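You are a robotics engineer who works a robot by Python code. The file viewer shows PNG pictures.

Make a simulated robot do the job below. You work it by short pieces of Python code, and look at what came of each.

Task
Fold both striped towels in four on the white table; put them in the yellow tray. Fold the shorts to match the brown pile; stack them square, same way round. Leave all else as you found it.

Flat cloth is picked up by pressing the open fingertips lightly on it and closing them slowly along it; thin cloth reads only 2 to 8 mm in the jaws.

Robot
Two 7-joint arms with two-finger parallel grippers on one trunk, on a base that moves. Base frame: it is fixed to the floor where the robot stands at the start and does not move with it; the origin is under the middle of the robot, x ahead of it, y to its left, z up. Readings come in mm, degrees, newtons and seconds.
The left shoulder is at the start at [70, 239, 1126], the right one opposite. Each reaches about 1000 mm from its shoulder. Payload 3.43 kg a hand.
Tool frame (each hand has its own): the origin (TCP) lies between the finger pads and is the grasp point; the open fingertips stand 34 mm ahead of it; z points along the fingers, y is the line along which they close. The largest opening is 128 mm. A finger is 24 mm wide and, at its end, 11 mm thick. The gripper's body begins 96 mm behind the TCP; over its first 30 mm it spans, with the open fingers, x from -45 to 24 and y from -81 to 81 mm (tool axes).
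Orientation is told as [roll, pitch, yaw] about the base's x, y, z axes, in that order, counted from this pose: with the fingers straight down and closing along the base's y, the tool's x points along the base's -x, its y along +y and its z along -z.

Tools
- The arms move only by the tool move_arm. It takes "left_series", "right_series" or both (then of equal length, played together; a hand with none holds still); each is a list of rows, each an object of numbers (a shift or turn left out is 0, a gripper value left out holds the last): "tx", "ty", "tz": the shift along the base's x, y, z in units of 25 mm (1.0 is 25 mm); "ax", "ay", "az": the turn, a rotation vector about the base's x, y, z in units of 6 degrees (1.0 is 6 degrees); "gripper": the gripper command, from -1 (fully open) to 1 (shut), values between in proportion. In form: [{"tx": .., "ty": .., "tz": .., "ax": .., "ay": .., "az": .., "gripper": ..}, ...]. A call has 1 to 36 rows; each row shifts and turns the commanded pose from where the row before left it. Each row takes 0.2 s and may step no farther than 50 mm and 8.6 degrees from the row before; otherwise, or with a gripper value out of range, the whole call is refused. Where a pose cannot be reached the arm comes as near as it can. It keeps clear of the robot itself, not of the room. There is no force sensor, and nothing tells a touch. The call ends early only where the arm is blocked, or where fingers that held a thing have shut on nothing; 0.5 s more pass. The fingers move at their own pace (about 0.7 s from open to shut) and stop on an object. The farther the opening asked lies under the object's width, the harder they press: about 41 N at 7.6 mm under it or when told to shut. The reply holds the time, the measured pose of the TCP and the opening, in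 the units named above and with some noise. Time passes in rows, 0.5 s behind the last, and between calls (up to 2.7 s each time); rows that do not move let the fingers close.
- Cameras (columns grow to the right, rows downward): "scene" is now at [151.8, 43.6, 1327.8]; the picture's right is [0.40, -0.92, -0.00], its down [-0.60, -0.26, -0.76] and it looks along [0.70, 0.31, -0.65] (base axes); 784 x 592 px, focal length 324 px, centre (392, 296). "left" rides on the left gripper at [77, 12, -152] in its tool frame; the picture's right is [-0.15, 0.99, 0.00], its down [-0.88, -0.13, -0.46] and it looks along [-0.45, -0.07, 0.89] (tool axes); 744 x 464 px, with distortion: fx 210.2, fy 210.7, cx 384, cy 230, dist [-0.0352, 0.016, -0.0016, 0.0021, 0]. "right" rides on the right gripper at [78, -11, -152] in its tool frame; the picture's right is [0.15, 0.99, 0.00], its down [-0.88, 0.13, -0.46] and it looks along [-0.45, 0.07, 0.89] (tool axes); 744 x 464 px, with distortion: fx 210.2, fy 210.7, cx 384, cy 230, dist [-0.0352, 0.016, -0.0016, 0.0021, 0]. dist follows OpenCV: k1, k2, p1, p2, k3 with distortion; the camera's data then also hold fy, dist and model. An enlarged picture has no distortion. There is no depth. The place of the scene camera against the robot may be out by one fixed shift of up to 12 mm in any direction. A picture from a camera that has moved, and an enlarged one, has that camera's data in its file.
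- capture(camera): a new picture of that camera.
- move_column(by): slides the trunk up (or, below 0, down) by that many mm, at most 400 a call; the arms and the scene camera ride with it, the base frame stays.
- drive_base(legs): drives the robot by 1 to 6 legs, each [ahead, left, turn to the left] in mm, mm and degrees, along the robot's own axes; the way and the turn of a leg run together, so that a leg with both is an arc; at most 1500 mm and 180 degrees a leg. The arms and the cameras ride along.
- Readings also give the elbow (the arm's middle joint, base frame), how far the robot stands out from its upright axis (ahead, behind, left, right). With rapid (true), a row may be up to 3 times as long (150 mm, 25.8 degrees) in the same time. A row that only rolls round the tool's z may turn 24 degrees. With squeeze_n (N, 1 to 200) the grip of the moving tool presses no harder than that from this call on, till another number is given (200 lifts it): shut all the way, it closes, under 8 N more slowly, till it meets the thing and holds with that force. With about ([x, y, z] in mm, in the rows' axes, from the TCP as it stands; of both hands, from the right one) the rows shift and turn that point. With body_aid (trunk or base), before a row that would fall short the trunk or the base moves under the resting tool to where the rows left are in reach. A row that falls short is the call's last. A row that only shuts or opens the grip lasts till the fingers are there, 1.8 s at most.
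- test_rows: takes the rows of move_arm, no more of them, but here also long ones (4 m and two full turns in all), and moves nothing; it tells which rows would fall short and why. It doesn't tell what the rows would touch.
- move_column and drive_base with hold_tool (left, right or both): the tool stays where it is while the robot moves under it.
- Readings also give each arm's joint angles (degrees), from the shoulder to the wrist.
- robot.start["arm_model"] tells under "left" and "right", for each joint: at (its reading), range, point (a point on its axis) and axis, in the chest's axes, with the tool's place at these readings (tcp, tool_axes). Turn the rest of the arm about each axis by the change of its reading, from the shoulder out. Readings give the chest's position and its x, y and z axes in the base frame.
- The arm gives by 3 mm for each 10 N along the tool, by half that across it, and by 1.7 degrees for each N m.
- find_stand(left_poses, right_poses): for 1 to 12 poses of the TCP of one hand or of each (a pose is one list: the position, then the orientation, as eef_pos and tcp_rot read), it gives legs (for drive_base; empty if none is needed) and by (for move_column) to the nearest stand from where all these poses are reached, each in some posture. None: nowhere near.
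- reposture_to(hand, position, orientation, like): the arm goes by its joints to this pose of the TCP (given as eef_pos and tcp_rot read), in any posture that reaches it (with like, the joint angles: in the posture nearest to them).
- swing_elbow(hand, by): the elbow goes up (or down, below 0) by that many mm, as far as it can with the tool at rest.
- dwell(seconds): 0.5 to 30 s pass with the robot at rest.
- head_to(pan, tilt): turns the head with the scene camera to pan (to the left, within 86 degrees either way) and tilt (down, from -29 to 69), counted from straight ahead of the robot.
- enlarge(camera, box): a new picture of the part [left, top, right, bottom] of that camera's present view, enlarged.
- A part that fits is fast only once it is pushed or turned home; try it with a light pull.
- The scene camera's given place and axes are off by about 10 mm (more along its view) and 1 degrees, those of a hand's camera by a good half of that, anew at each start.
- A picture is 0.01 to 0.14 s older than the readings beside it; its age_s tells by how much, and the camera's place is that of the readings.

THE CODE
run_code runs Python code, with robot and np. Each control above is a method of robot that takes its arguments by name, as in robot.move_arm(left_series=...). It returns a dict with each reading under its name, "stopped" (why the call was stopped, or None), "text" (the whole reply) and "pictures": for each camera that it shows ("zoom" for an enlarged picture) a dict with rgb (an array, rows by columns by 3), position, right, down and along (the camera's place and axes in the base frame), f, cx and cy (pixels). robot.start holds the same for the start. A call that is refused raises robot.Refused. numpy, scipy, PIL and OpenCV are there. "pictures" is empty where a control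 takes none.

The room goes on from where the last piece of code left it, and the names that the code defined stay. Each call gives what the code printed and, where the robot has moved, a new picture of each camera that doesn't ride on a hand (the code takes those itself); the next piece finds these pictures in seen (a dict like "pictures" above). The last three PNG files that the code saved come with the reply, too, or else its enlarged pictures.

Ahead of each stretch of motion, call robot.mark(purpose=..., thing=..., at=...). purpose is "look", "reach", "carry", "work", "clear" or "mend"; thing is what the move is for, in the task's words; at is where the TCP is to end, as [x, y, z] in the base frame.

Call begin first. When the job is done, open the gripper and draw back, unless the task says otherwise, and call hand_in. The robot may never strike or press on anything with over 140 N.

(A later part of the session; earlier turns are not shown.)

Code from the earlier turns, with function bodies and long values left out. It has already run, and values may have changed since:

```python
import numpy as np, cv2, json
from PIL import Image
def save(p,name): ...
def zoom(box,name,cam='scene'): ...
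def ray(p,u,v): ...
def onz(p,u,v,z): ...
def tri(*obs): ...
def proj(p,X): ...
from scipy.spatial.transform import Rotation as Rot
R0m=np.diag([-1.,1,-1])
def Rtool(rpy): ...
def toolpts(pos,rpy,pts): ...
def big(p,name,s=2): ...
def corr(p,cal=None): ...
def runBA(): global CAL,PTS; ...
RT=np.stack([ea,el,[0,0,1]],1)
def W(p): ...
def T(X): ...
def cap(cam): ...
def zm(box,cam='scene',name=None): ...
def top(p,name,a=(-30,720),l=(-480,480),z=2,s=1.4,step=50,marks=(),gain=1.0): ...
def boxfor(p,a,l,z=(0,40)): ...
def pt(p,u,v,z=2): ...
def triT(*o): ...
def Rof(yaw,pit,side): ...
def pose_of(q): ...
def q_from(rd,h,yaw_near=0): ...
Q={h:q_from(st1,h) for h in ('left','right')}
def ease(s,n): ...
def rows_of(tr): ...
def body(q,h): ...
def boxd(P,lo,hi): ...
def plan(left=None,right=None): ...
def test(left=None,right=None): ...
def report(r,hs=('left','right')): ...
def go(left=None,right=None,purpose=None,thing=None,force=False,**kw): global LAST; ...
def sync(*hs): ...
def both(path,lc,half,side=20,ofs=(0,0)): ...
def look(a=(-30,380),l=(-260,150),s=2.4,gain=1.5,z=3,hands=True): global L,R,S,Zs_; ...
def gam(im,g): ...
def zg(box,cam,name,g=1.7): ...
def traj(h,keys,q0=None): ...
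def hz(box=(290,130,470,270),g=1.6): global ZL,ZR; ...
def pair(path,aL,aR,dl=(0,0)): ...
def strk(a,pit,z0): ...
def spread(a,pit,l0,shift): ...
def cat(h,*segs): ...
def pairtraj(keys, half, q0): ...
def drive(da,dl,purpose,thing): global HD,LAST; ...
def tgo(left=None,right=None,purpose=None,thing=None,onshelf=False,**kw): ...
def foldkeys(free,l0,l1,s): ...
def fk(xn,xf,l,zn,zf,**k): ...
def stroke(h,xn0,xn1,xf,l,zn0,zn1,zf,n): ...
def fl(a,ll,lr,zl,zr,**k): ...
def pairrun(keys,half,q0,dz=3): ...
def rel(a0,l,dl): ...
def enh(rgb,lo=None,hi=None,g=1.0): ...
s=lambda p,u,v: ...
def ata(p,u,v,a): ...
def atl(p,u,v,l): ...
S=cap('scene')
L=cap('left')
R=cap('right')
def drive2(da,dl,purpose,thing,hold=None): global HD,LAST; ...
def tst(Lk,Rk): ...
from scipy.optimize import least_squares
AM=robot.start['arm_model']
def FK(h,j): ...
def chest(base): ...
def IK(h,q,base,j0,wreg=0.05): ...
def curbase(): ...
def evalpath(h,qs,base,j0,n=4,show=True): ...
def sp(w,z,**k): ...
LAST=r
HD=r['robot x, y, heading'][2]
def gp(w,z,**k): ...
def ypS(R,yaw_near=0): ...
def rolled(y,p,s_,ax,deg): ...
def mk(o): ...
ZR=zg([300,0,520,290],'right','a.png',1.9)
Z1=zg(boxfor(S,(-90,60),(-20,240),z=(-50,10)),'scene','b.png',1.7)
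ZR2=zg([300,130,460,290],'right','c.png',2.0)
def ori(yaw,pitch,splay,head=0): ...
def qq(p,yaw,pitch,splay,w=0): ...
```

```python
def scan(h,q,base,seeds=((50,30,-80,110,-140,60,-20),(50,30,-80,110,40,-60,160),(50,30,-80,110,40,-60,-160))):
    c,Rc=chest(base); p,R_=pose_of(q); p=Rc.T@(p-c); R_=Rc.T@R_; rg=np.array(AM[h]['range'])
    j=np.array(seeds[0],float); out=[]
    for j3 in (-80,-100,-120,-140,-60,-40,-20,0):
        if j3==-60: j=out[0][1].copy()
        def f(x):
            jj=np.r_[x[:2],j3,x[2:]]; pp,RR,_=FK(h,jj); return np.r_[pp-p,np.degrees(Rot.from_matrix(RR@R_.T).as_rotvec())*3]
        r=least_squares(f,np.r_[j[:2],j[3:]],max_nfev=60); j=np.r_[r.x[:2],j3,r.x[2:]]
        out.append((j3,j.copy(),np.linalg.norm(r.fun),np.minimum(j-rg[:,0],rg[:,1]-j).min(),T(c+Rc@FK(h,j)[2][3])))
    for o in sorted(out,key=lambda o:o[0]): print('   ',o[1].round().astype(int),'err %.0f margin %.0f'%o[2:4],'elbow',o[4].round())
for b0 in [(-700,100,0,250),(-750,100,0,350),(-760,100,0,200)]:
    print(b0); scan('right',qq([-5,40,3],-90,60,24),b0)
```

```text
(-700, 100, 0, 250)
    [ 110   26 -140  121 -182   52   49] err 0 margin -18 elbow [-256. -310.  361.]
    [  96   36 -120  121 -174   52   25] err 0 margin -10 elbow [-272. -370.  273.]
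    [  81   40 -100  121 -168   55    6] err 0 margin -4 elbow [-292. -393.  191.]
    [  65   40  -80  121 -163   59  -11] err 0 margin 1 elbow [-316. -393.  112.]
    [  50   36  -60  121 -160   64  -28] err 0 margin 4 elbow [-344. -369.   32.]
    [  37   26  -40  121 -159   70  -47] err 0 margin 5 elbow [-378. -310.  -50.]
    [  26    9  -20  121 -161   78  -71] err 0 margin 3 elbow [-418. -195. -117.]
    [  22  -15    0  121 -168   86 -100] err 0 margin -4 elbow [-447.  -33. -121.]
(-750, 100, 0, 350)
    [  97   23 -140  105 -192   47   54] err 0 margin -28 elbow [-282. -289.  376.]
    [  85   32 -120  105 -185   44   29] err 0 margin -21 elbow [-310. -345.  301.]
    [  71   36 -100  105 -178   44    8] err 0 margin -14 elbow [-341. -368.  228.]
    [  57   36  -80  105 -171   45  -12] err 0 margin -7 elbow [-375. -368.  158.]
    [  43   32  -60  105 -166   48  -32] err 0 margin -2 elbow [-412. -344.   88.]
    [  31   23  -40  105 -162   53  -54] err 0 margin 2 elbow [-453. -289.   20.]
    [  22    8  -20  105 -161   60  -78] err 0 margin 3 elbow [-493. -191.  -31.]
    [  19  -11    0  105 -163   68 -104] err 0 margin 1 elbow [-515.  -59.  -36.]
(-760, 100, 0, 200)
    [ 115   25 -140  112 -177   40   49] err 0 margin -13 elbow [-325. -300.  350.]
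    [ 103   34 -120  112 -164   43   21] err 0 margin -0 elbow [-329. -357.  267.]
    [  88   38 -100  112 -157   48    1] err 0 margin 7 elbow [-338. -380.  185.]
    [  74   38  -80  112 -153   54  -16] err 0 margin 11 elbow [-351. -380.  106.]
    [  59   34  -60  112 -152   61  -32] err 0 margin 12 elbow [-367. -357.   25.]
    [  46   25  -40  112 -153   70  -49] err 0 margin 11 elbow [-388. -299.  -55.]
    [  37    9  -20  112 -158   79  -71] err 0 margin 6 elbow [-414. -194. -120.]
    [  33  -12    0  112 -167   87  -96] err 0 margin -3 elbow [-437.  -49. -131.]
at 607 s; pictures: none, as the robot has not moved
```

```python
for h,yaw,sp_,l1,l2 in [('right',90,14,40,-305),('left',-90,-14,170,-175)]:
  for b0 in [(-600,100,0,565),(-660,100,0,565)]:
    print(h,yaw,b0)
    o=evalpath(h,[qq([-90,l1,0],yaw,80,sp_),qq([-5,l1,3],yaw,80,sp_),qq([60,l1,300],yaw,80,sp_),qq([100,l1,715],yaw,80,sp_)],b0,[50,35,-80,110,10,-60,0])
  for b1 in [(-200,-245,0,700)]:
    print(b1)
    evalpath(h,[qq([510,l2,850],yaw,80,sp_),qq([690,l2,640],yaw,75,sp_),qq([490,l2,365],yaw,72,sp_),qq([420,l2,385],yaw,72,sp_)],b1,o[-1][0])
scan('right',qq([-5,40,3],90,80,14),(-620,100,0,565),seeds=((50,35,-80,110,10,-60,0),))
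print(robot.reposture_to.__doc__)
```

```text
right 90 (-600, 100, 0, 565)
   r [-90  40   0 102  78  20] [  29   28 -104   96  -62  -75   27] 0.0 0.0
   r [ -5  40   3 102  78  20] [  35   27 -102   89  -57  -67   30] 0.0 0.0
   r [ 60  40 300 102  78  20] [ 59  35 -93 125 -23 -77   2] 0.0 0.0
   r [100  40 715 102  78  20] [100  32 -68 121  35 -84 -17] 0.0 0.0
right 90 (-660, 100, 0, 565)
   r [-90  40   0 102  78  20] [  33   27 -102   91  -59  -69   29] 0.0 0.0
   r [ -5  40   3 102  78  20] [  38   24 -100   82  -55  -61   33] 0.0 0.0
   r [ 60  40 300 102  78  20] [ 63  34 -93 116 -20 -69   5] 0.0 0.0
   r [100  40 715 102  78  20] [103  32 -75 111  34 -73 -17] 0.0 0.0
(-200, -245, 0, 700)
   r [ 510 -305  850  102   78   20] [104  33 -74 120  36 -80 -14] 0.0 0.0
   r [ 690 -305  640  101   73   19] [ 86  28 -83  92  20 -53 -15] 0.0 0.0
   r [ 490 -305  365  100   70   18] [ 56  34 -90 116 -17 -68   2] 0.0 0.0
   r [ 420 -305  385  100   70   18] [ 53  36 -91 128 -19 -79   0] 0.0 0.0
left -90 (-600, 100, 0, 565)
   l [ -90  170    0 -102   78  -20] [  29   30 -104   97  -63  -75   28] 0.0 0.0
   l [  -5  170    3 -102   78  -20] [  35   28 -102   89  -58  -67   31] 0.0 0.0
   l [  60  170  300 -102   78  -20] [ 59  37 -93 126 -23 -76   3] 0.0 0.0
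   l [ 100  170  715 -102   78  -20] [101  34 -69 122  36 -82 -17] 0.0 0.0
left -90 (-660, 100, 0, 565)
   l [ -90  170    0 -102   78  -20] [  33   28 -102   91  -59  -69   30] 0.0 0.0
   l [  -5  170    3 -102   78  -20] [  38   25 -100   82  -56  -61   34] 0.0 0.0
   l [  60  170  300 -102   78  -20] [ 63  36 -93 116 -20 -68   6] 0.0 0.0
   l [ 100  170  715 -102   78  -20] [104  34 -76 112  35 -72 -17] 0.0 0.0
(-200, -245, 0, 700)
   l [ 510 -175  850 -102   78  -20] [105  35 -75 120  36 -78 -13] 0.0 0.0
   l [ 690 -175  640 -101   73  -19] [ 86  29 -83  92  20 -52 -15] 0.0 0.0
   l [ 490 -175  365 -100   70  -18] [ 56  36 -90 116 -17 -67   3] 0.0 0.0
   l [ 420 -175  385 -100   70  -18] [ 53  37 -91 129 -19 -78   1] 0.0 0.0
    [  57   14 -140   87  -36  -87   52] err 0 margin 7 elbow [-212. -222.  319.]
    [  47   22 -120   87  -48  -76   40] err 0 margin 27 elbow [-265. -275.  277.]
    [  35   26 -100   87  -57  -65   31] err 0 margin 47 elbow [-327. -299.  237.]
    [ 23  26 -80  87 -65 -53  23] err 0 margin 49 elbow [-392. -299.  201.]
    [ 11  22 -60  87 -72 -39  15] err 0 margin 45 elbow [-458. -274.  169.]
    [  1  14 -40  87 -80 -24   8] err 0 margin 37 elbow [-521. -222.  145.]
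    [ -6   1 -20  87 -88  -6   1] err 0 margin 24 elbow [-569. -139.  136.]
    [ -9 -14   0  87 -95  13  -9] err 0 margin 9 elbow [-586.  -38.  149.]
None
at 607 s; pictures: none, as the robot has not moved
```

```python
p0=np.array([-10,176,14.]); Rq_=RT.T@Rof(86,30,0); yv=Rq_[:,1]*np.sign(Rq_[0,1]); print(yv)
Rk=cat('right',[(5,dict(p=p0,yaw=86,pit=30,side=0))],[(4,dict(p=p0-yv*24,w=52))],[(5,dict(p=p0-yv*24+[-32,0,3])),(11,dict(p=[-115,150,45],w=70))])
tst(None,Rk)
```

```text
[ 0.86391581 -0.06975647  0.49878203]
right rows 20 max step 15 mm 2.1 deg; shelf gap 385; lowest -16.8
hand gap 190
True every row is in reach
at 607 s; pictures: scene
```

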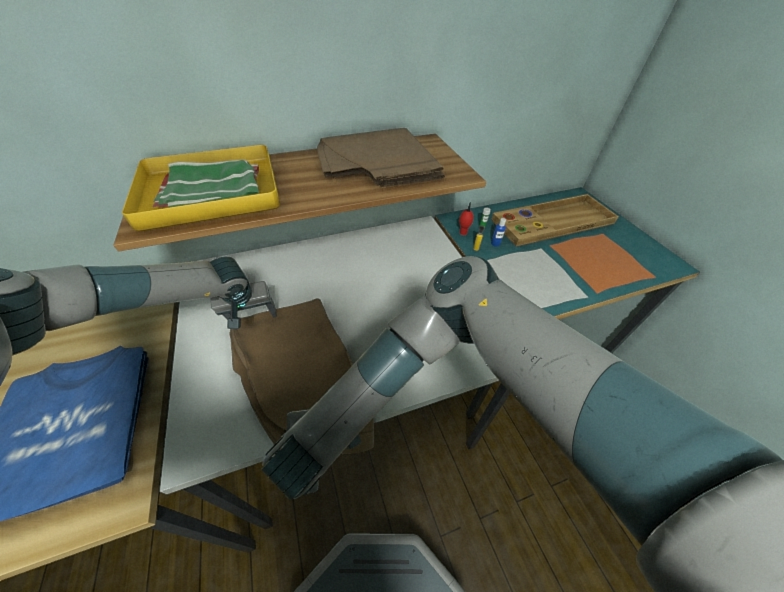

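```python
r=tgo(None,Rk,'clear','waist of the shorts',onshelf=712,main='right')
look(a=(-100,480),l=(-150,400),s=1.8)
ZR=zg([220,0,480,280],'right','a.png',1.9)
```

```text
right rows 20 max step 15 mm 2.1 deg; shelf gap 385; lowest -16.8
hand gap 190
t 611.7
right cmd [-115.  150.   45.   86.   30.    0.   70.] 
   err [ 2.  -0.5 -0.4 -0.  -0.2  0.2] w 70.0 j [64.8, -13.9, -131.1, 122.9, -152.7, 97.6, -134.5] elbow [ -59. -115.  372.]
at 612 s; pictures: scene, z1.png, h.png, a.png
```

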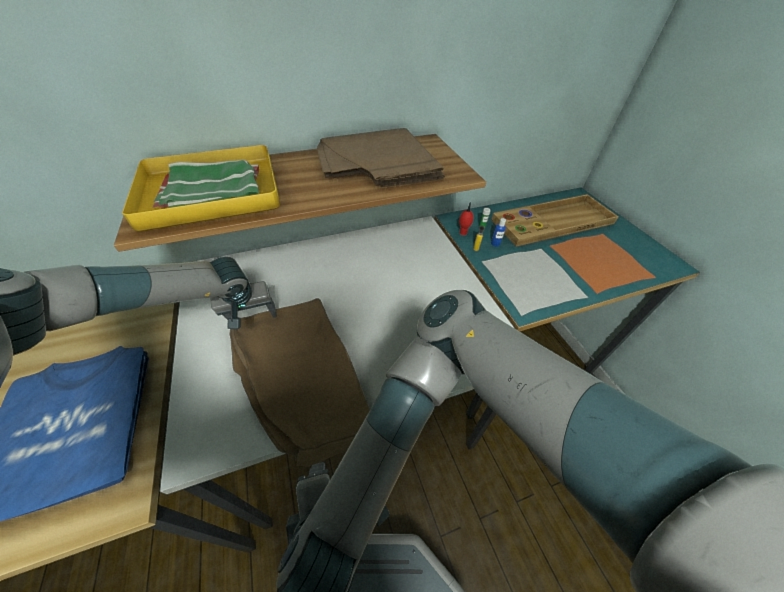

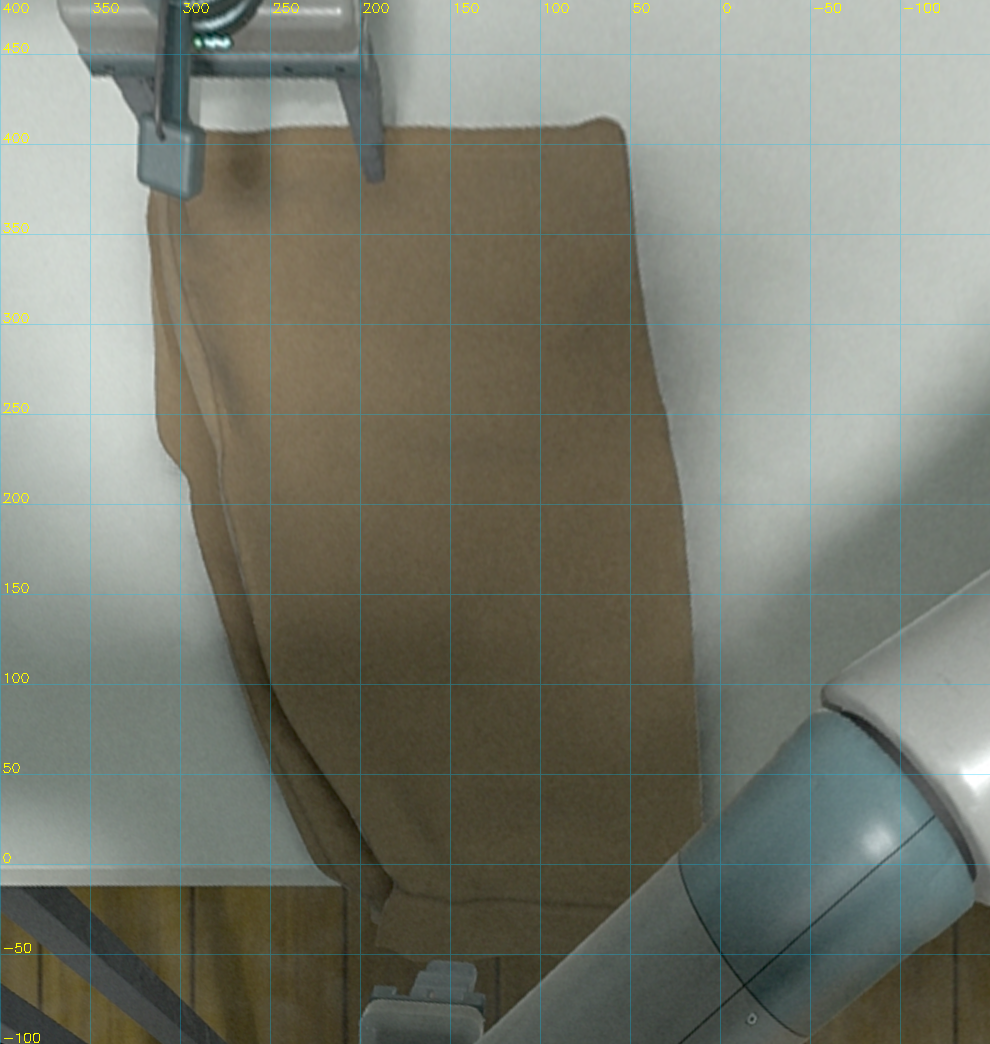

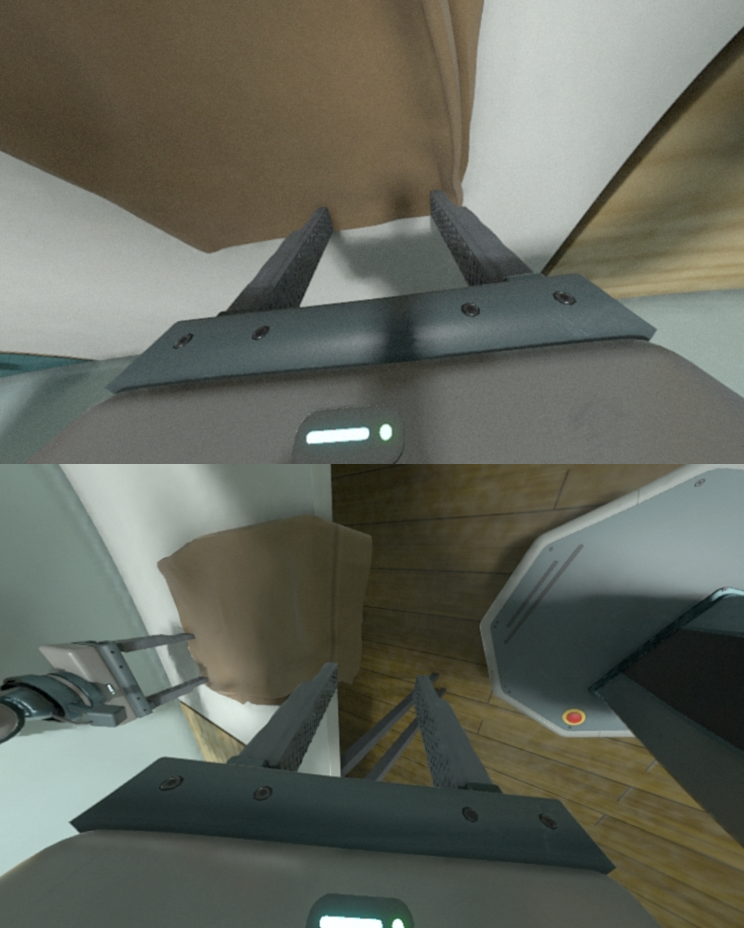

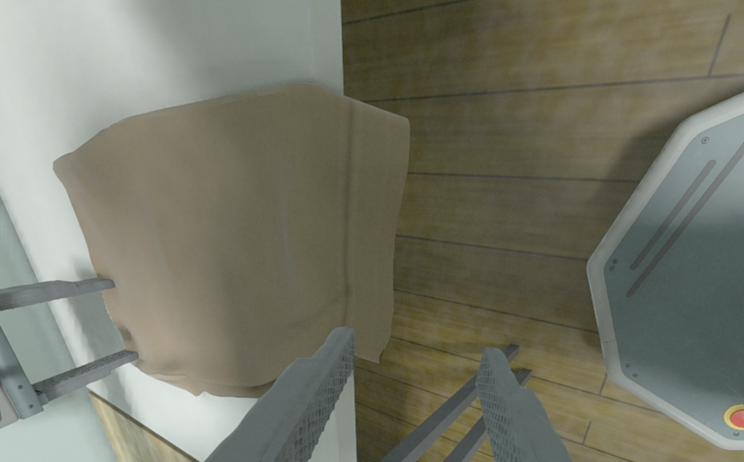

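```python
Lk=[(3,dict(d=[-3,0,22])),(13,dict(p=[235,290,95],yaw=-35,pit=22,side=0,w=80))]
r=tgo(Lk,None,'clear','legs of the shorts',onshelf=712,main='left')
look(a=(-100,480),l=(-150,400),s=1.8)
top(L,'a.png',a=(-60,440),l=(120,360),s=2.2,gain=1.6,z=5,step=25);
```

```text
left rows 13 max step 27 mm 3.1 deg; shelf gap 36; lowest 4.2
hand gap 212
t 615.1
left cmd [235. 290.  95. -35.  22.   0.  80.] 
   err [ 0.4 -1.5 -0.3 -0.1  0.2 -0.1] w 81.5 j [80.4, 57.6, -114.8, 116.3, -136.1, 63.5, -119.0] elbow [ 71. 580. 508.]
at 615 s; pictures: scene, z1.png, h.png, a.png
```

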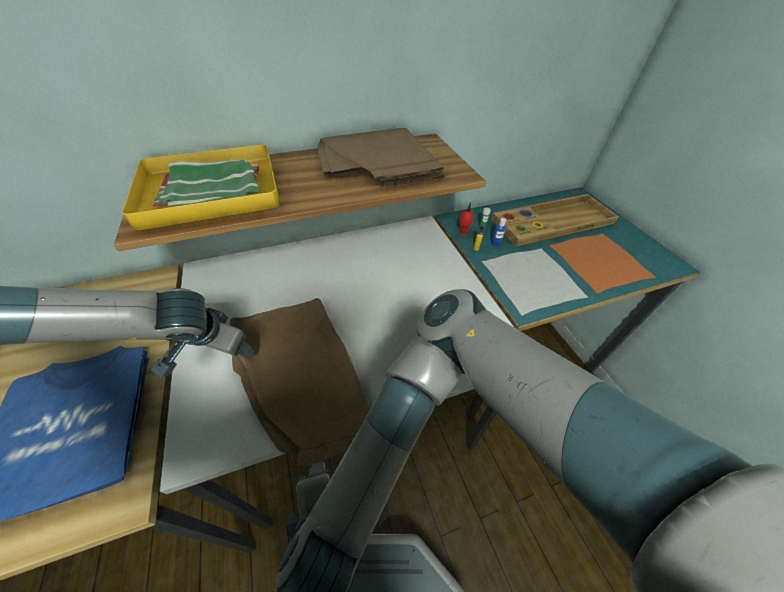

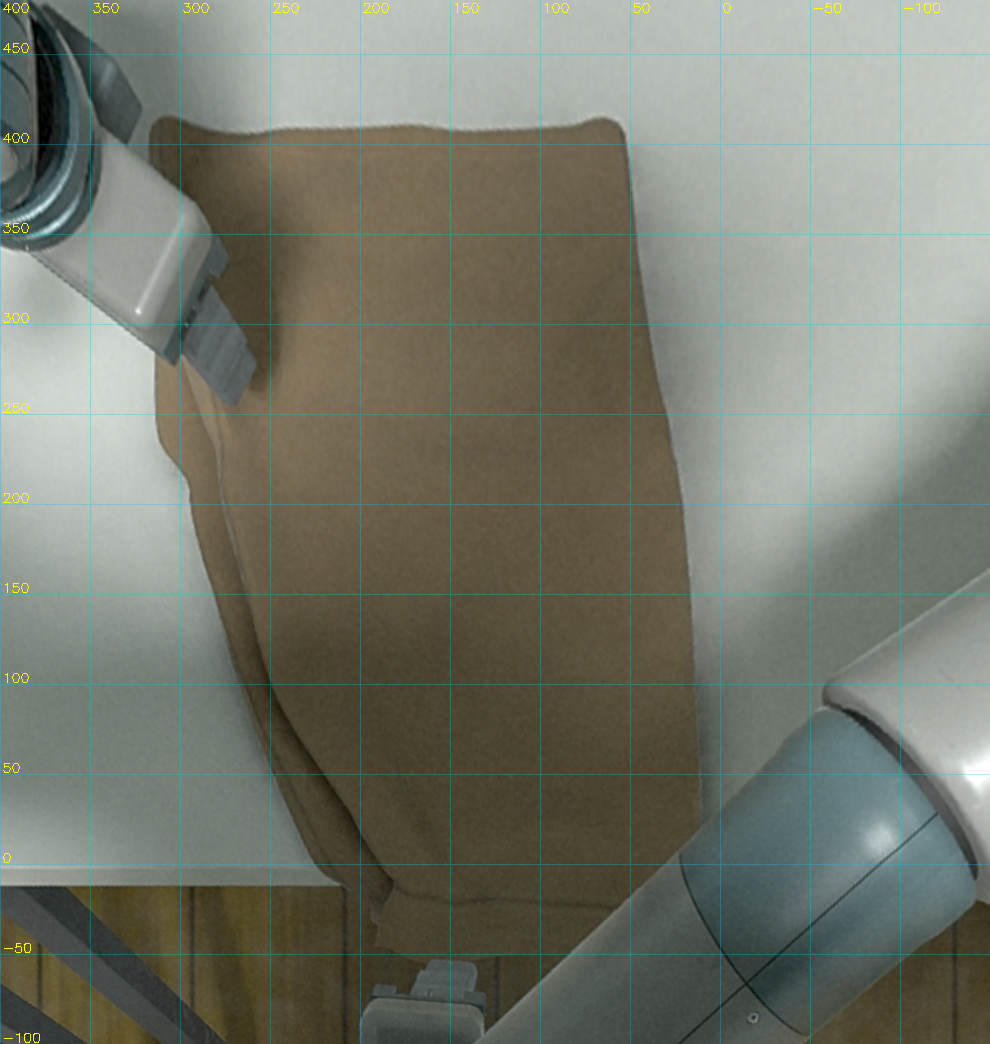

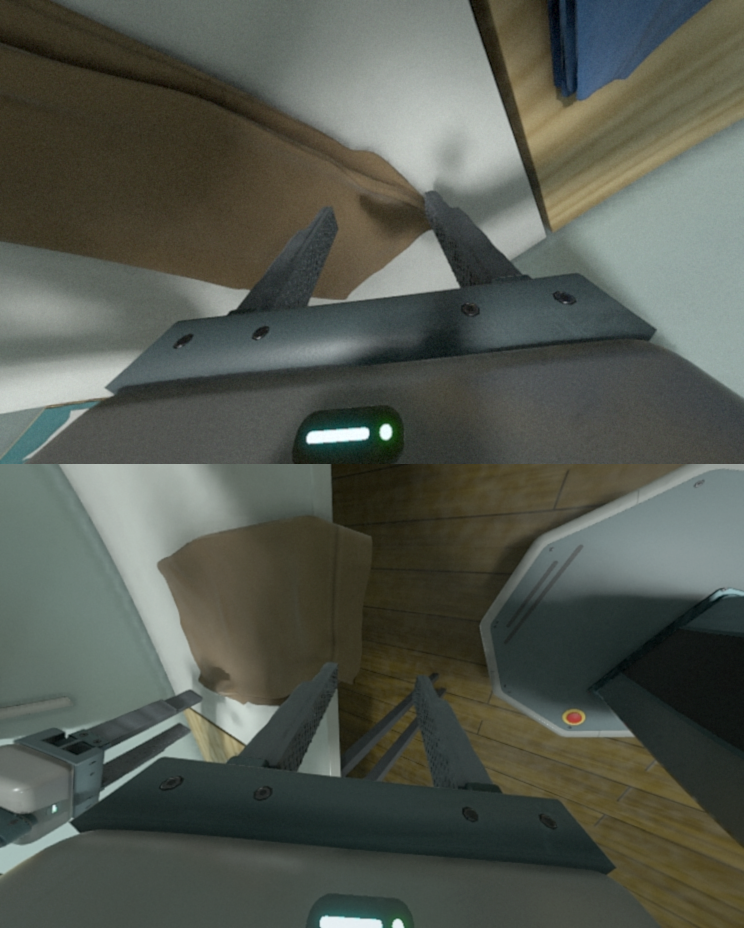

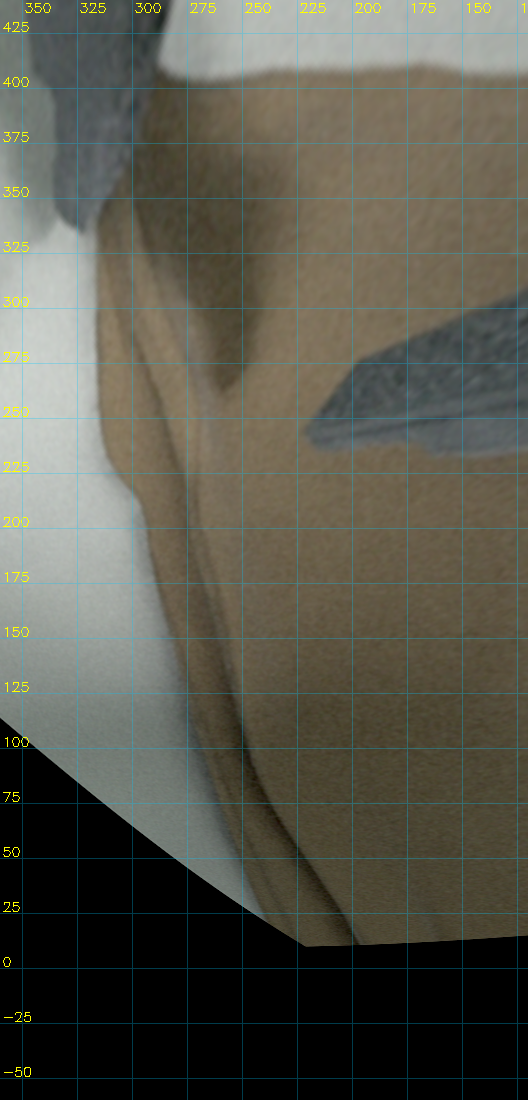

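```python
ZL=zg([0,0,260,160],'left','a.png',2.0)
ZL2=zg([220,80,440,230],'left','b.png',2.0)
Z1=zg(boxfor(S,(-70,150),(140,300),z=(-50,10)),'scene','c.png',2.0)
```

```text
at 615 s; pictures: a.png, b.png, c.png
```

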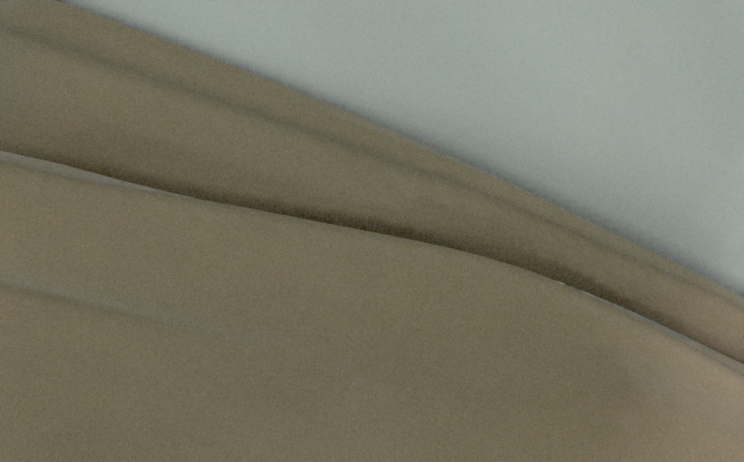

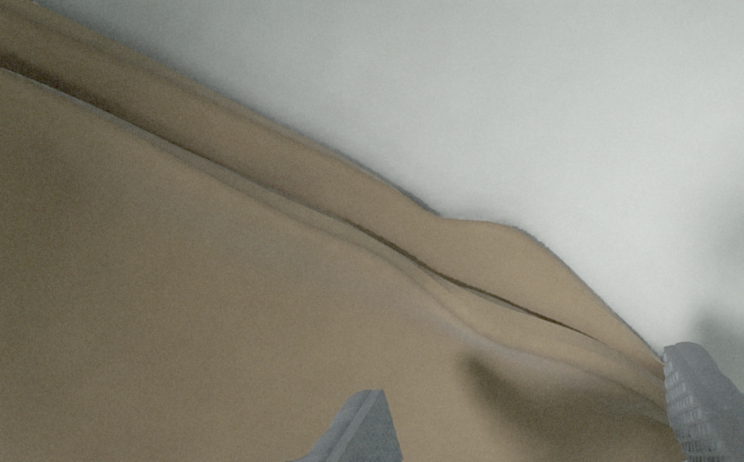

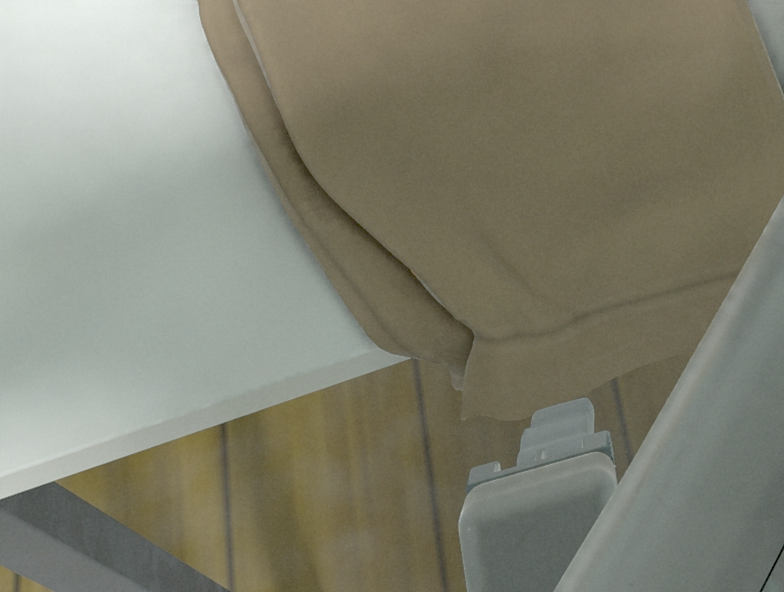

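```python
top(R,'a.png',a=(-1600,200),l=(-900,900),s=0.5,gain=1.8,z=-760,step=200);
Image.fromarray(gam(R['rgb'],1.8)).resize((1116,696)).save('b.png')
for h,yaw,sp_,l1 in [('right',90,14,45)]:
  for b0 in [(-530,105,0,565),(-570,105,0,565)]:
    print(b0); o=evalpath(h,[qq([-110,l1,-20],yaw,85,sp_),qq([-25,l1,3],yaw,85,sp_),qq([100,l1,300],yaw,80,sp_),qq([180,l1,715],yaw,80,sp_)],b0,[50,35,-80,110,10,-60,0])
```

```text
(-530, 105, 0, 565)
   r [-110   45  -20  103   83   21] [  23   26 -111   92  -72  -86   30] 0.0 0.0
   r [-25  45   3 103  83  21] [  30   27 -108   93  -66  -80   30] 0.0 0.0
   r [100  45 300 102  78  20] [ 58  35 -95 129 -25 -81   2] 0.0 0.0
   r [180  45 715 102  78  20] [100  32 -69 120  35 -82 -18] 0.0 0.0
(-570, 105, 0, 565)
   r [-110   45  -20  103   83   21] [  26   26 -110   90  -69  -83   32] 0.0 0.0
   r [-25  45   3 103  83  21] [  33   26 -108   89  -64  -77   32] 0.0 0.0
   r [100  45 300 102  78  20] [ 62  35 -96 124 -22 -76   5] 0.0 0.0
   r [180  45 715 102  78  20] [103  32 -74 113  34 -75 -17] 0.0 0.0
at 615 s; pictures: a.png, b.png
```

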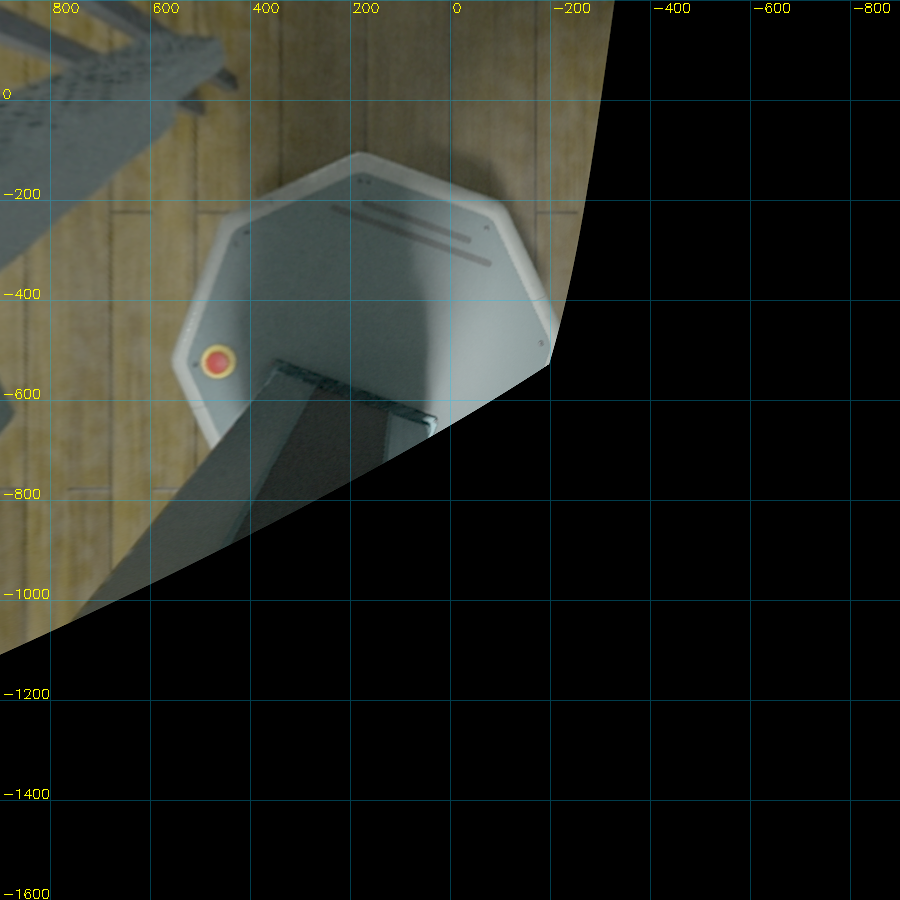

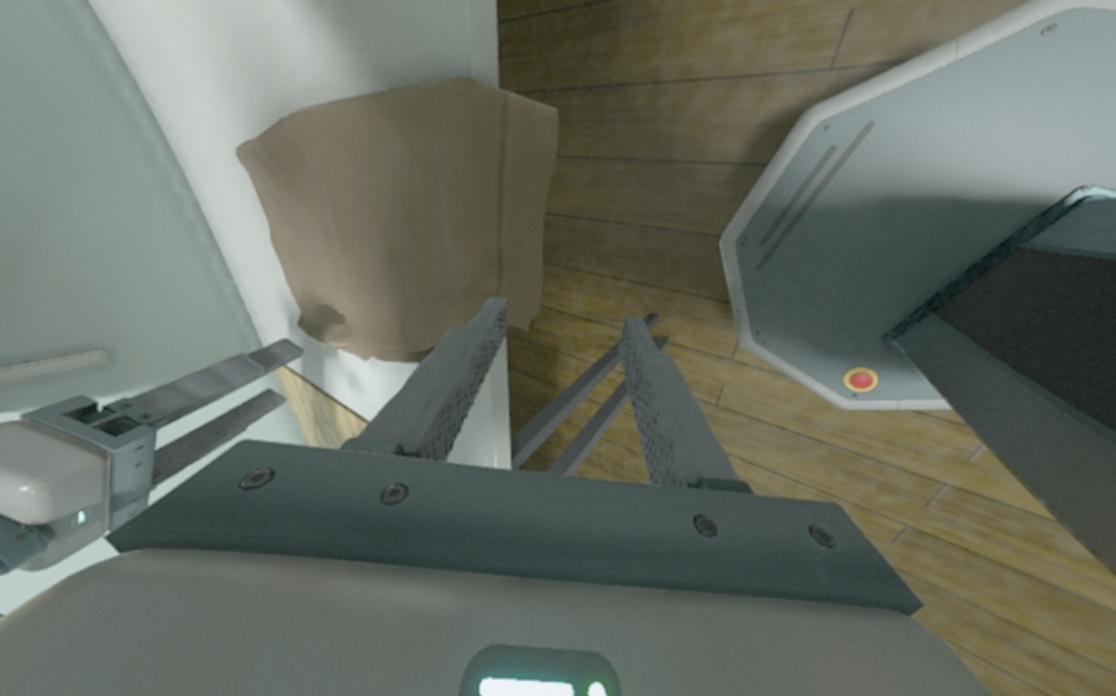

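```python
def drive3(a,l,hd,purpose,thing,hold=None):
    global LAST,HD
    b=curbase(); bt=T([*LAST['robot x, y, heading'][:2],0]); h0=np.radians(b[2]); th=np.radians(hd)-h0
    d=np.array([[np.cos(h0),np.sin(h0)],[-np.sin(h0),np.cos(h0)]])@np.array([a-bt[0],l-bt[1]])
    V=np.eye(2) if abs(th)<1e-4 else np.array([[np.sin(th),-(1-np.cos(th))],[1-np.cos(th),np.sin(th)]])/th
    leg=np.linalg.solve(V,d); Rz=Rot.from_euler('z',th).as_matrix()
    at=np.array(LAST['right_eef_pos']) if hold else W(Rz@(T(LAST['right_eef_pos'])-bt)+[a,l,bt[2]])
    robot.mark(purpose=purpose,thing=thing,at=[round(float(x),1) for x in at])
    kw=dict(hold_tool=hold) if hold else {}
    r=robot.drive_base(legs=[[float(leg[0]),float(leg[1]),float(np.degrees(th))]],**kw); LAST=r; HD=r['robot x, y, heading'][2]; sync()
    print(r['stopped'],np.round(curbase(),1),{h:Q[h].round(1) for h in Q},r['left_width'],r['right_width'],r['left_joint angles'],r['right_joint angles']); return r
r=drive3(-565,108,0,'reach','waistband of the shorts')
look(a=(-100,480),l=(-150,400),s=1.8)
```

```text
None [-560.9  110.8    0.2  564. ] {'left': array([  8. , 472.6,  94.3, -15.4,  20.8,   7.3,  80. ]), 'right': array([-273.9,  223.9,   44.6,  105.6,   28.1,   10.1,   70. ])} 81.5 70.0 [80.4, 57.5, -114.8, 116.2, -136.0, 63.5, -119.1] [64.8, -13.9, -131.2, 123.1, -152.7, 97.9, -134.4]
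at 617 s; pictures: scene, z0.png, z1.png, h.png
```

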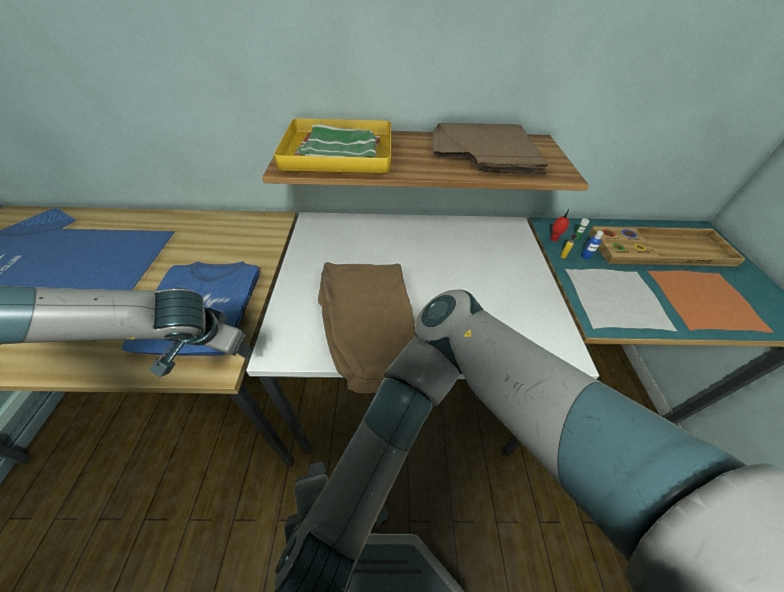

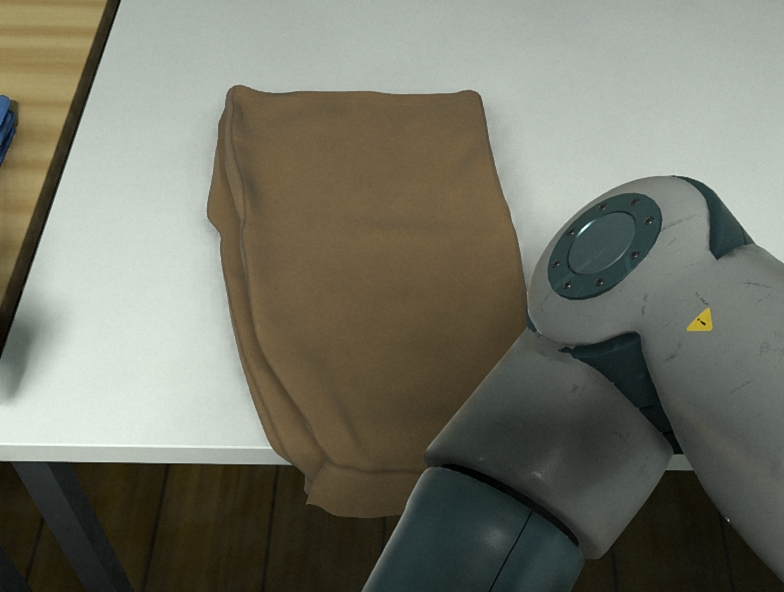

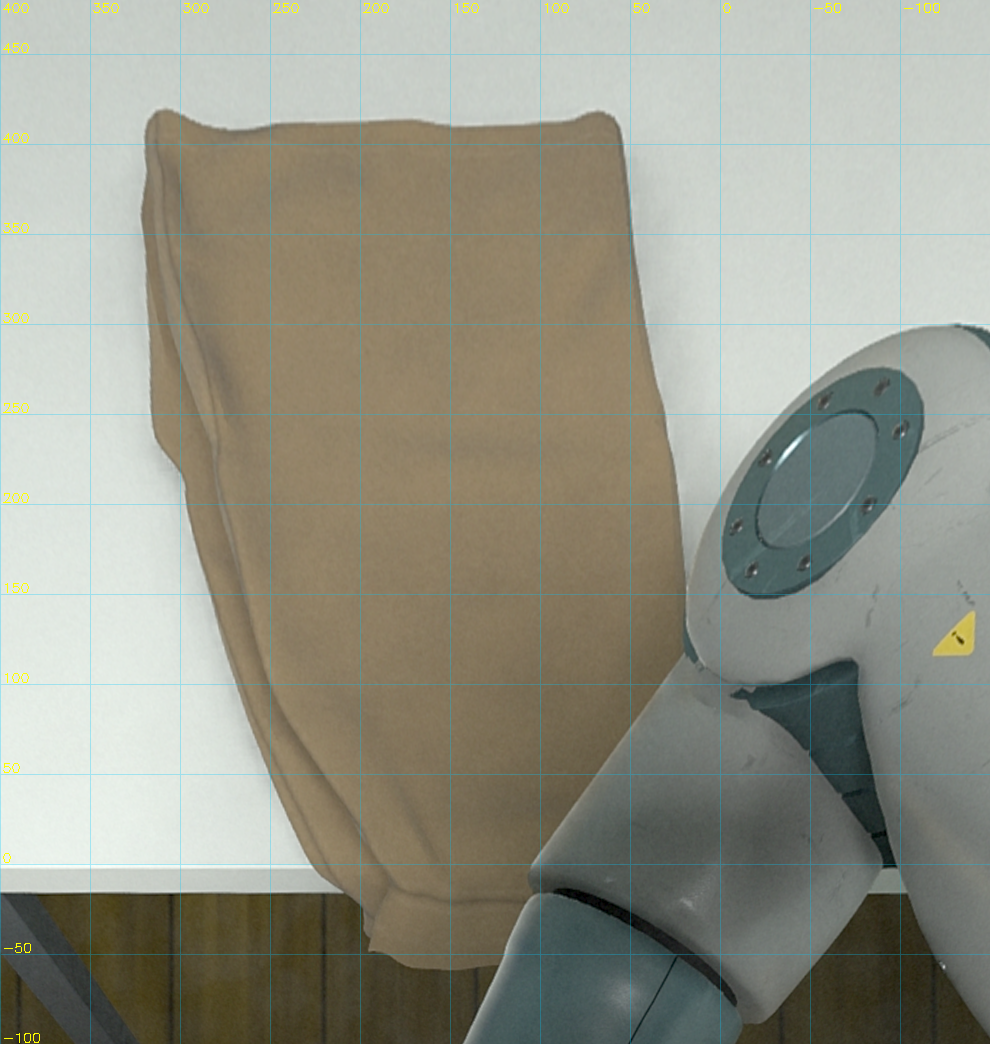

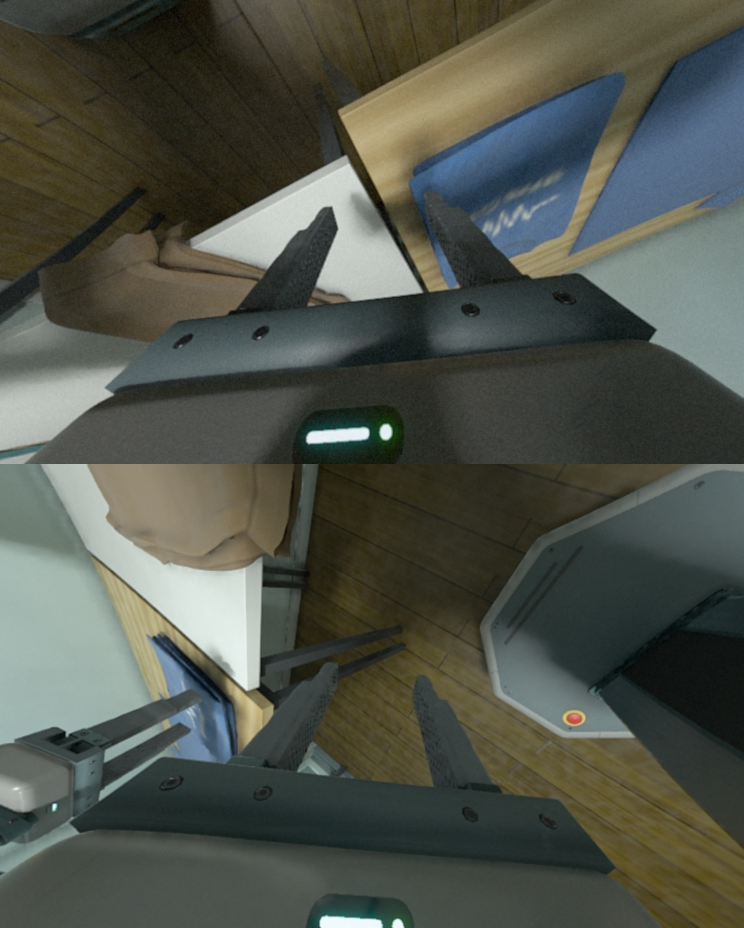

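```python
Zp=zg([420,110,560,190],'scene','a.png',1.5)
ZL=zg([20,200,240,340],'left','b.png',1.9)
def q_of_joints(h,j,base,yaw_near,w):
    c,Rc=chest(base); p,R_,pts=FK(h,j); Rw=Rc@R_; o=ypS(Rw,yaw_near)
    return np.array([*T(c+Rc@p+34*Rw[:,2]),o['yaw'],o['pit'],o['side'],w]),T(c+pts@Rc.T)
b=curbase(); tg={'right':qq([-135,25,-10],90,85,14,100),'left':qq([-135,190,-10],-90,85,-14,100)}
JT={}
for h in Q:
    j0=np.array(LAST[h+'_joint angles']); j1=IK(h,tg[h],b,np.array([35,27,-108,92,-66,-80,30.]))[0]; JT[h]=j1; print(h,j0,j1.round())
    yn=Q[h][3]
    for s_ in np.linspace(0,1,11):
        q_,pts=q_of_joints(h,j0+(j1-j0)*s_,b,yn,80); yn=q_[3]; B=body(q_,h)
        print('  ',q_[:6].round().astype(int),'wrist',pts[5].round(),'amax %.0f zmin %.0f'%(B[:,0].max(),B[:,2].min()))
```

```text
left [  80.4   57.5 -114.8  116.2 -136.    63.5 -119.1] [  25.   28. -113.   95.  -71.  -87.   30.]
   [  5 476 101 -15  21   8] wrist [-93. 441. 350.] amax 27 zmin 86
   [-33 387  49   0  15  -8] wrist [-102.  426.  308.] amax -20 zmin 39
   [-72 300  22  18   9 -24] wrist [-116.  410.  265.] amax -28 zmin -0
   [-105  224   16   38    7  -39] wrist [-135.  393.  224.] amax -34 zmin -16
   [-126  161   24   62    8  -53] wrist [-159.  376.  184.] amax -46 zmin -8
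   [-132  117   37   89   15  -64] wrist [-188.  358.  147.] amax -70 zmin 15
   [-127   94   48  120   28  -71] wrist [-222.  338.  112.] amax -78 zmin 23
   [-116   92   49  154   45  -70] wrist [-260.  319.   80.] amax -75 zmin -18
   [-109  110   38  189   62  -61] wrist [-302.  298.   53.] amax -82 zmin -49
   [-113  145   17  224   76  -43] wrist [-348.  277.   31.] amax -102 zmin -71
   [-135  190  -10  257   83  -21] wrist [-396.  255.   13.] amax -128 zmin -84
right [  64.8  -13.9 -131.2  123.1 -152.7   97.9 -134.4] [  25.   29. -113.   95.  -72.  -87.   31.]
   [-275  226   47  106   28   10] wrist [-403.  179.  280.] amax -229 zmin 21
   [-359  225   -3   85    7   10] wrist [-391.  178.  261.] amax -286 zmin -11
   [-443  236  -16   60  -14   14] wrist [-379.  172.  238.] amax -303 zmin -34
   [-506  264    3   32  -31   23] wrist [-370.  162.  213.] amax -299 zmin -29
   [-529  304   42    0  -42   40] wrist [-362.  147.  186.] amax -290 zmin 5
   [-505  342   82  -38  -42   61] wrist [-358.  128.  156.] amax -285 zmin 52
   [-437  361  105  -82  -26   82] wrist [-357.  104.  126.] amax -287 zmin 58
   [-342  344  101 -129    6   91] wrist [-360.   75.   96.] amax -267 zmin 11
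   [-244  281   72 -177   42   81] wrist [-367.   41.   66.] amax -211 zmin -29
   [-168  170   29 -220   69   55] wrist [-379.    2.   38.] amax -156 zmin -59
   [-135   25  -10 -257   83   21] wrist [-396.  -40.   13.] amax -128 zmin -84
at 617 s; pictures: a.png, b.png
```

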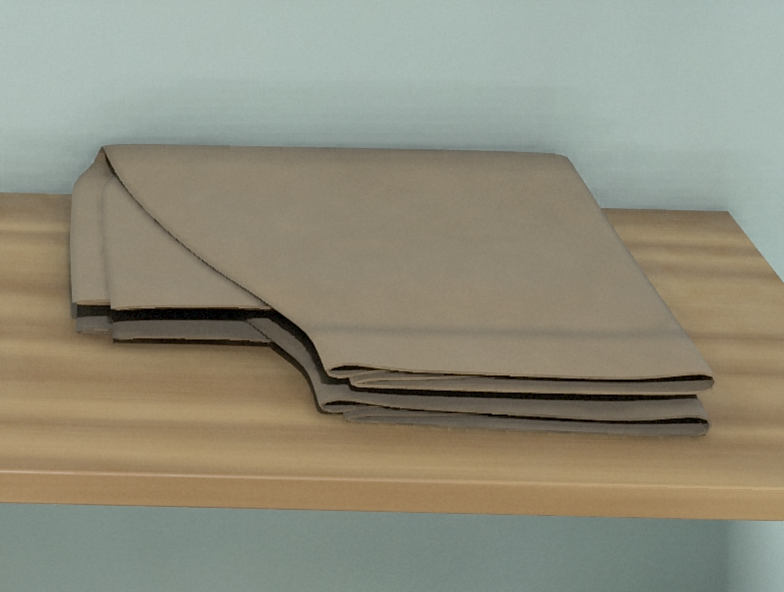

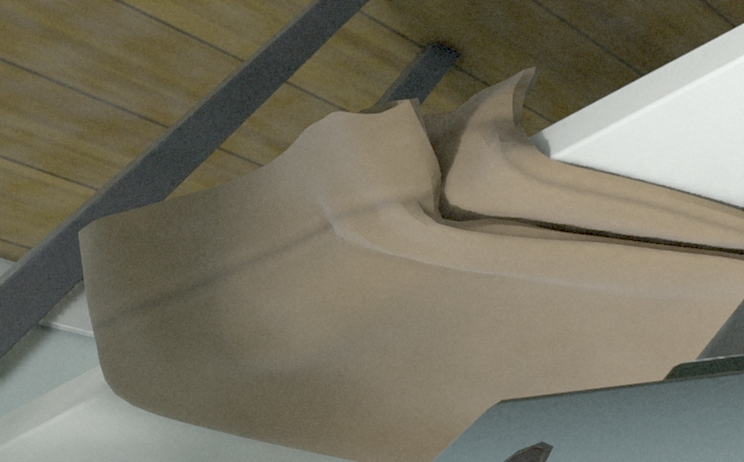

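```python
def sstep(t,a,b): x=np.clip((t-a)/(b-a),0,1); return x*x*(3-2*x)
def jpath(h,j0,j1,win,n,w1,bump=None):
    b=curbase(); yn=Q[h][3]; out=[]; J=[]
    for t in np.linspace(0,1,n+1):
        j=j0+(j1-j0)*np.array([0.25*np.clip((t-a)/(c-a),0,1)+0.75*sstep(t,a,c) for a,c in win])
        if bump is not None: j=j+np.array(bump)*np.sin(np.pi*t)**2
        q_,pts=q_of_joints(h,j,b,yn,Q[h][6]+(w1-Q[h][6])*t); yn=q_[3]; out.append(q_); J.append(j)
    out=np.array(out); out[:,:6]+=np.outer(1-np.linspace(0,1,n+1),Q[h][:6]-out[0,:6])
    return out,np.array(J)
jr0=np.array(LAST['right_joint angles']); jl0=np.array(LAST['left_joint angles'])
tg={'right':qq([-135,25,0],90,82,14,100),'left':qq([-135,190,0],-90,82,-14,100)}
JT={h:IK(h,tg[h],b,np.array([25,27,-100,92,-66,-80,30.]))[0] for h in Q}; print(JT)
tr_,Jr=jpath('right',jr0,JT['right'],[(0,.6),(0,.45),(0,.5),(0,1),(.15,.85),(0.1,1),(0,1)],54,100,bump=[10,20,15,0,0,0,0])
for q_,j in list(zip(tr_,Jr))[::4]: B=body(q_,'right'); print(q_[:6].round().astype(int),j.round().astype(int),'amax %.0f amin %.0f zmin %.0f'%(B[:,0].max(),B[:,0].min(),B[:,2].min()))
print(rows_of(tr_)[1])
```

```text
{'left': array([  21.42440913,   31.3376739 , -105.83310688,  100.0128763 ,
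        -71.40819229,  -80.86815262,   25.9856044 ]), 'right': array([  21.37444758,   32.1308718 , -105.84467836,  100.33768933,
        -71.57497809,  -81.00694613,   26.30213577])}
[-274  224   45  106   28   10] [  65  -14 -131  123 -153   98 -134] amax -232 amin -471 zmin 21
[-258  201   33   94   27    7] [  63   -8 -128  122 -153   98 -130] amax -215 amin -452 zmin 10
[-229  156    9   73   22    3] [  59    3 -122  121 -153   94 -121] amax -183 amin -401 zmin -10
[-214   90  -27   46   12    1] [  55   17 -114  120 -149   85 -110] amax -151 amin -347 zmin -35
[-213   24  -53   14    2    6] [  50   32 -106  118 -142   72  -97] amax -153 amin -333 zmin -58
[-215  -17  -59  -19   -3   17] [  45   44  -98  116 -132   55  -82] amax -133 amin -323 zmin -74
[-209  -14  -43  -52   -2   33] [  39   51  -93  113 -121   37  -66] amax -108 amin -301 zmin -64
[-197   32  -14  -85    5   50] [  34   52  -91  111 -109   17  -50] amax -118 amin -300 zmin -31
[-171   61    9 -122   20   61] [ 31  50 -92 109 -98  -3 -34] amax -118 amin -319 zmin -13
[-130   69   23 -160   40   62] [ 29  47 -95 107 -87 -23 -18] amax -90 amin -344 zmin -22
[-111   63   15 -194   56   53] [ 27  43 -98 105 -79 -41  -4] amax -90 amin -375 zmin -49
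[-115   53   -2 -223   66   40] [  24   38 -101  103  -73  -57    8] amax -107 amin -411 zmin -66
[-128   45   -6 -242   73   30] [  23   34 -104  102  -72  -70   18] amax -116 amin -438 zmin -70
[-136   33   -2 -254   78   23] [  22   32 -106  101  -72  -79   24] amax -124 amin -452 zmin -67
[np.float64(19.765586114472757), np.float64(9.060799641294524)]
at 617 s; pictures: none, as the robot has not moved
```

```python
n=60
tr_,Jr=jpath('right',jr0,JT['right'],[(0,.6),(0,.45),(0,.5),(0,1),(.15,.85),(0.1,1),(0,1)],n,100,bump=[10,20,15,0,0,0,0])
tl_,Jl=jpath('left',jl0,JT['left'],[(0,.8),(.45,1),(0,1),(0.3,1),(.1,.8),(0.0,.95),(0,1)],n,100,bump=[8,8,0,4,0,0,0])
for q_,j in list(zip(tl_,Jl))[::5]: B=body(q_,'left'); print(q_[:6].round().astype(int),j.round().astype(int),'amax %.0f amin %.0f zmin %.0f'%(B[:,0].max(),B[:,0].min(),B[:,2].min()))
trj,ser,ok=plan(tl_,tr_)
print(robot.test_rows(left_series=rows_of(tl_[::2])[0],right_series=rows_of(tr_[::2])[0])['text'])
```

```text
[  8 473  94 -15  21   7] [  80   58 -115  116 -136   64 -119] amax 30 amin -177 zmin 80
[ -6 450  77 -11  20   2] [  78   58 -114  116 -136   58 -114] amax 14 amin -189 zmin 68
[-40 411  55  -1  17  -8] [  74   60 -114  117 -133   48 -105] amax -26 amin -213 zmin 45
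[-88 360  43  16  12 -22] [  70   62 -113  118 -127   35  -93] amax -53 amin -251 zmin 20
[-131  308   50   40   11  -37] [  64   64 -112  119 -118   20  -79] amax -68 amin -281 zmin 16
[-148  278   65   71   16  -50] [  57   65 -111  118 -108    3  -63] amax -86 amin -281 zmin 31
[-141  269   71  108   29  -57] [  49   64 -110  117  -97  -14  -47] amax -89 amin -323 zmin 53
[-129  266   57  146   44  -55] [  41   60 -109  114  -87  -31  -30] amax -85 amin -361 zmin 30
[-126  264   26  182   57  -46] [  33   54 -108  111  -79  -47  -14] amax -100 amin -399 zmin -23
[-135  253   -4  213   66  -35] [  27   47 -107  107  -73  -61    0] amax -127 amin -433 zmin -62
[-136  232  -10  235   73  -26] [  23   40 -107  104  -71  -72   12] amax -126 amin -448 zmin -74
[-134  209   -2  251   78  -21] [  22   34 -106  101  -71  -79   21] amax -123 amin -451 zmin -70
[-135  190    0  258   80  -20] [  21   31 -106  100  -71  -81   26] amax -124 amin -453 zmin -67
left rows 60 max step 13 mm 7.1 deg; shelf gap 378; lowest -73.8
right rows 60 max step 18 mm 8.2 deg; shelf gap 523; lowest -74.1
hand gap 112
every row is in reach
at 617 s; pictures: scene
```

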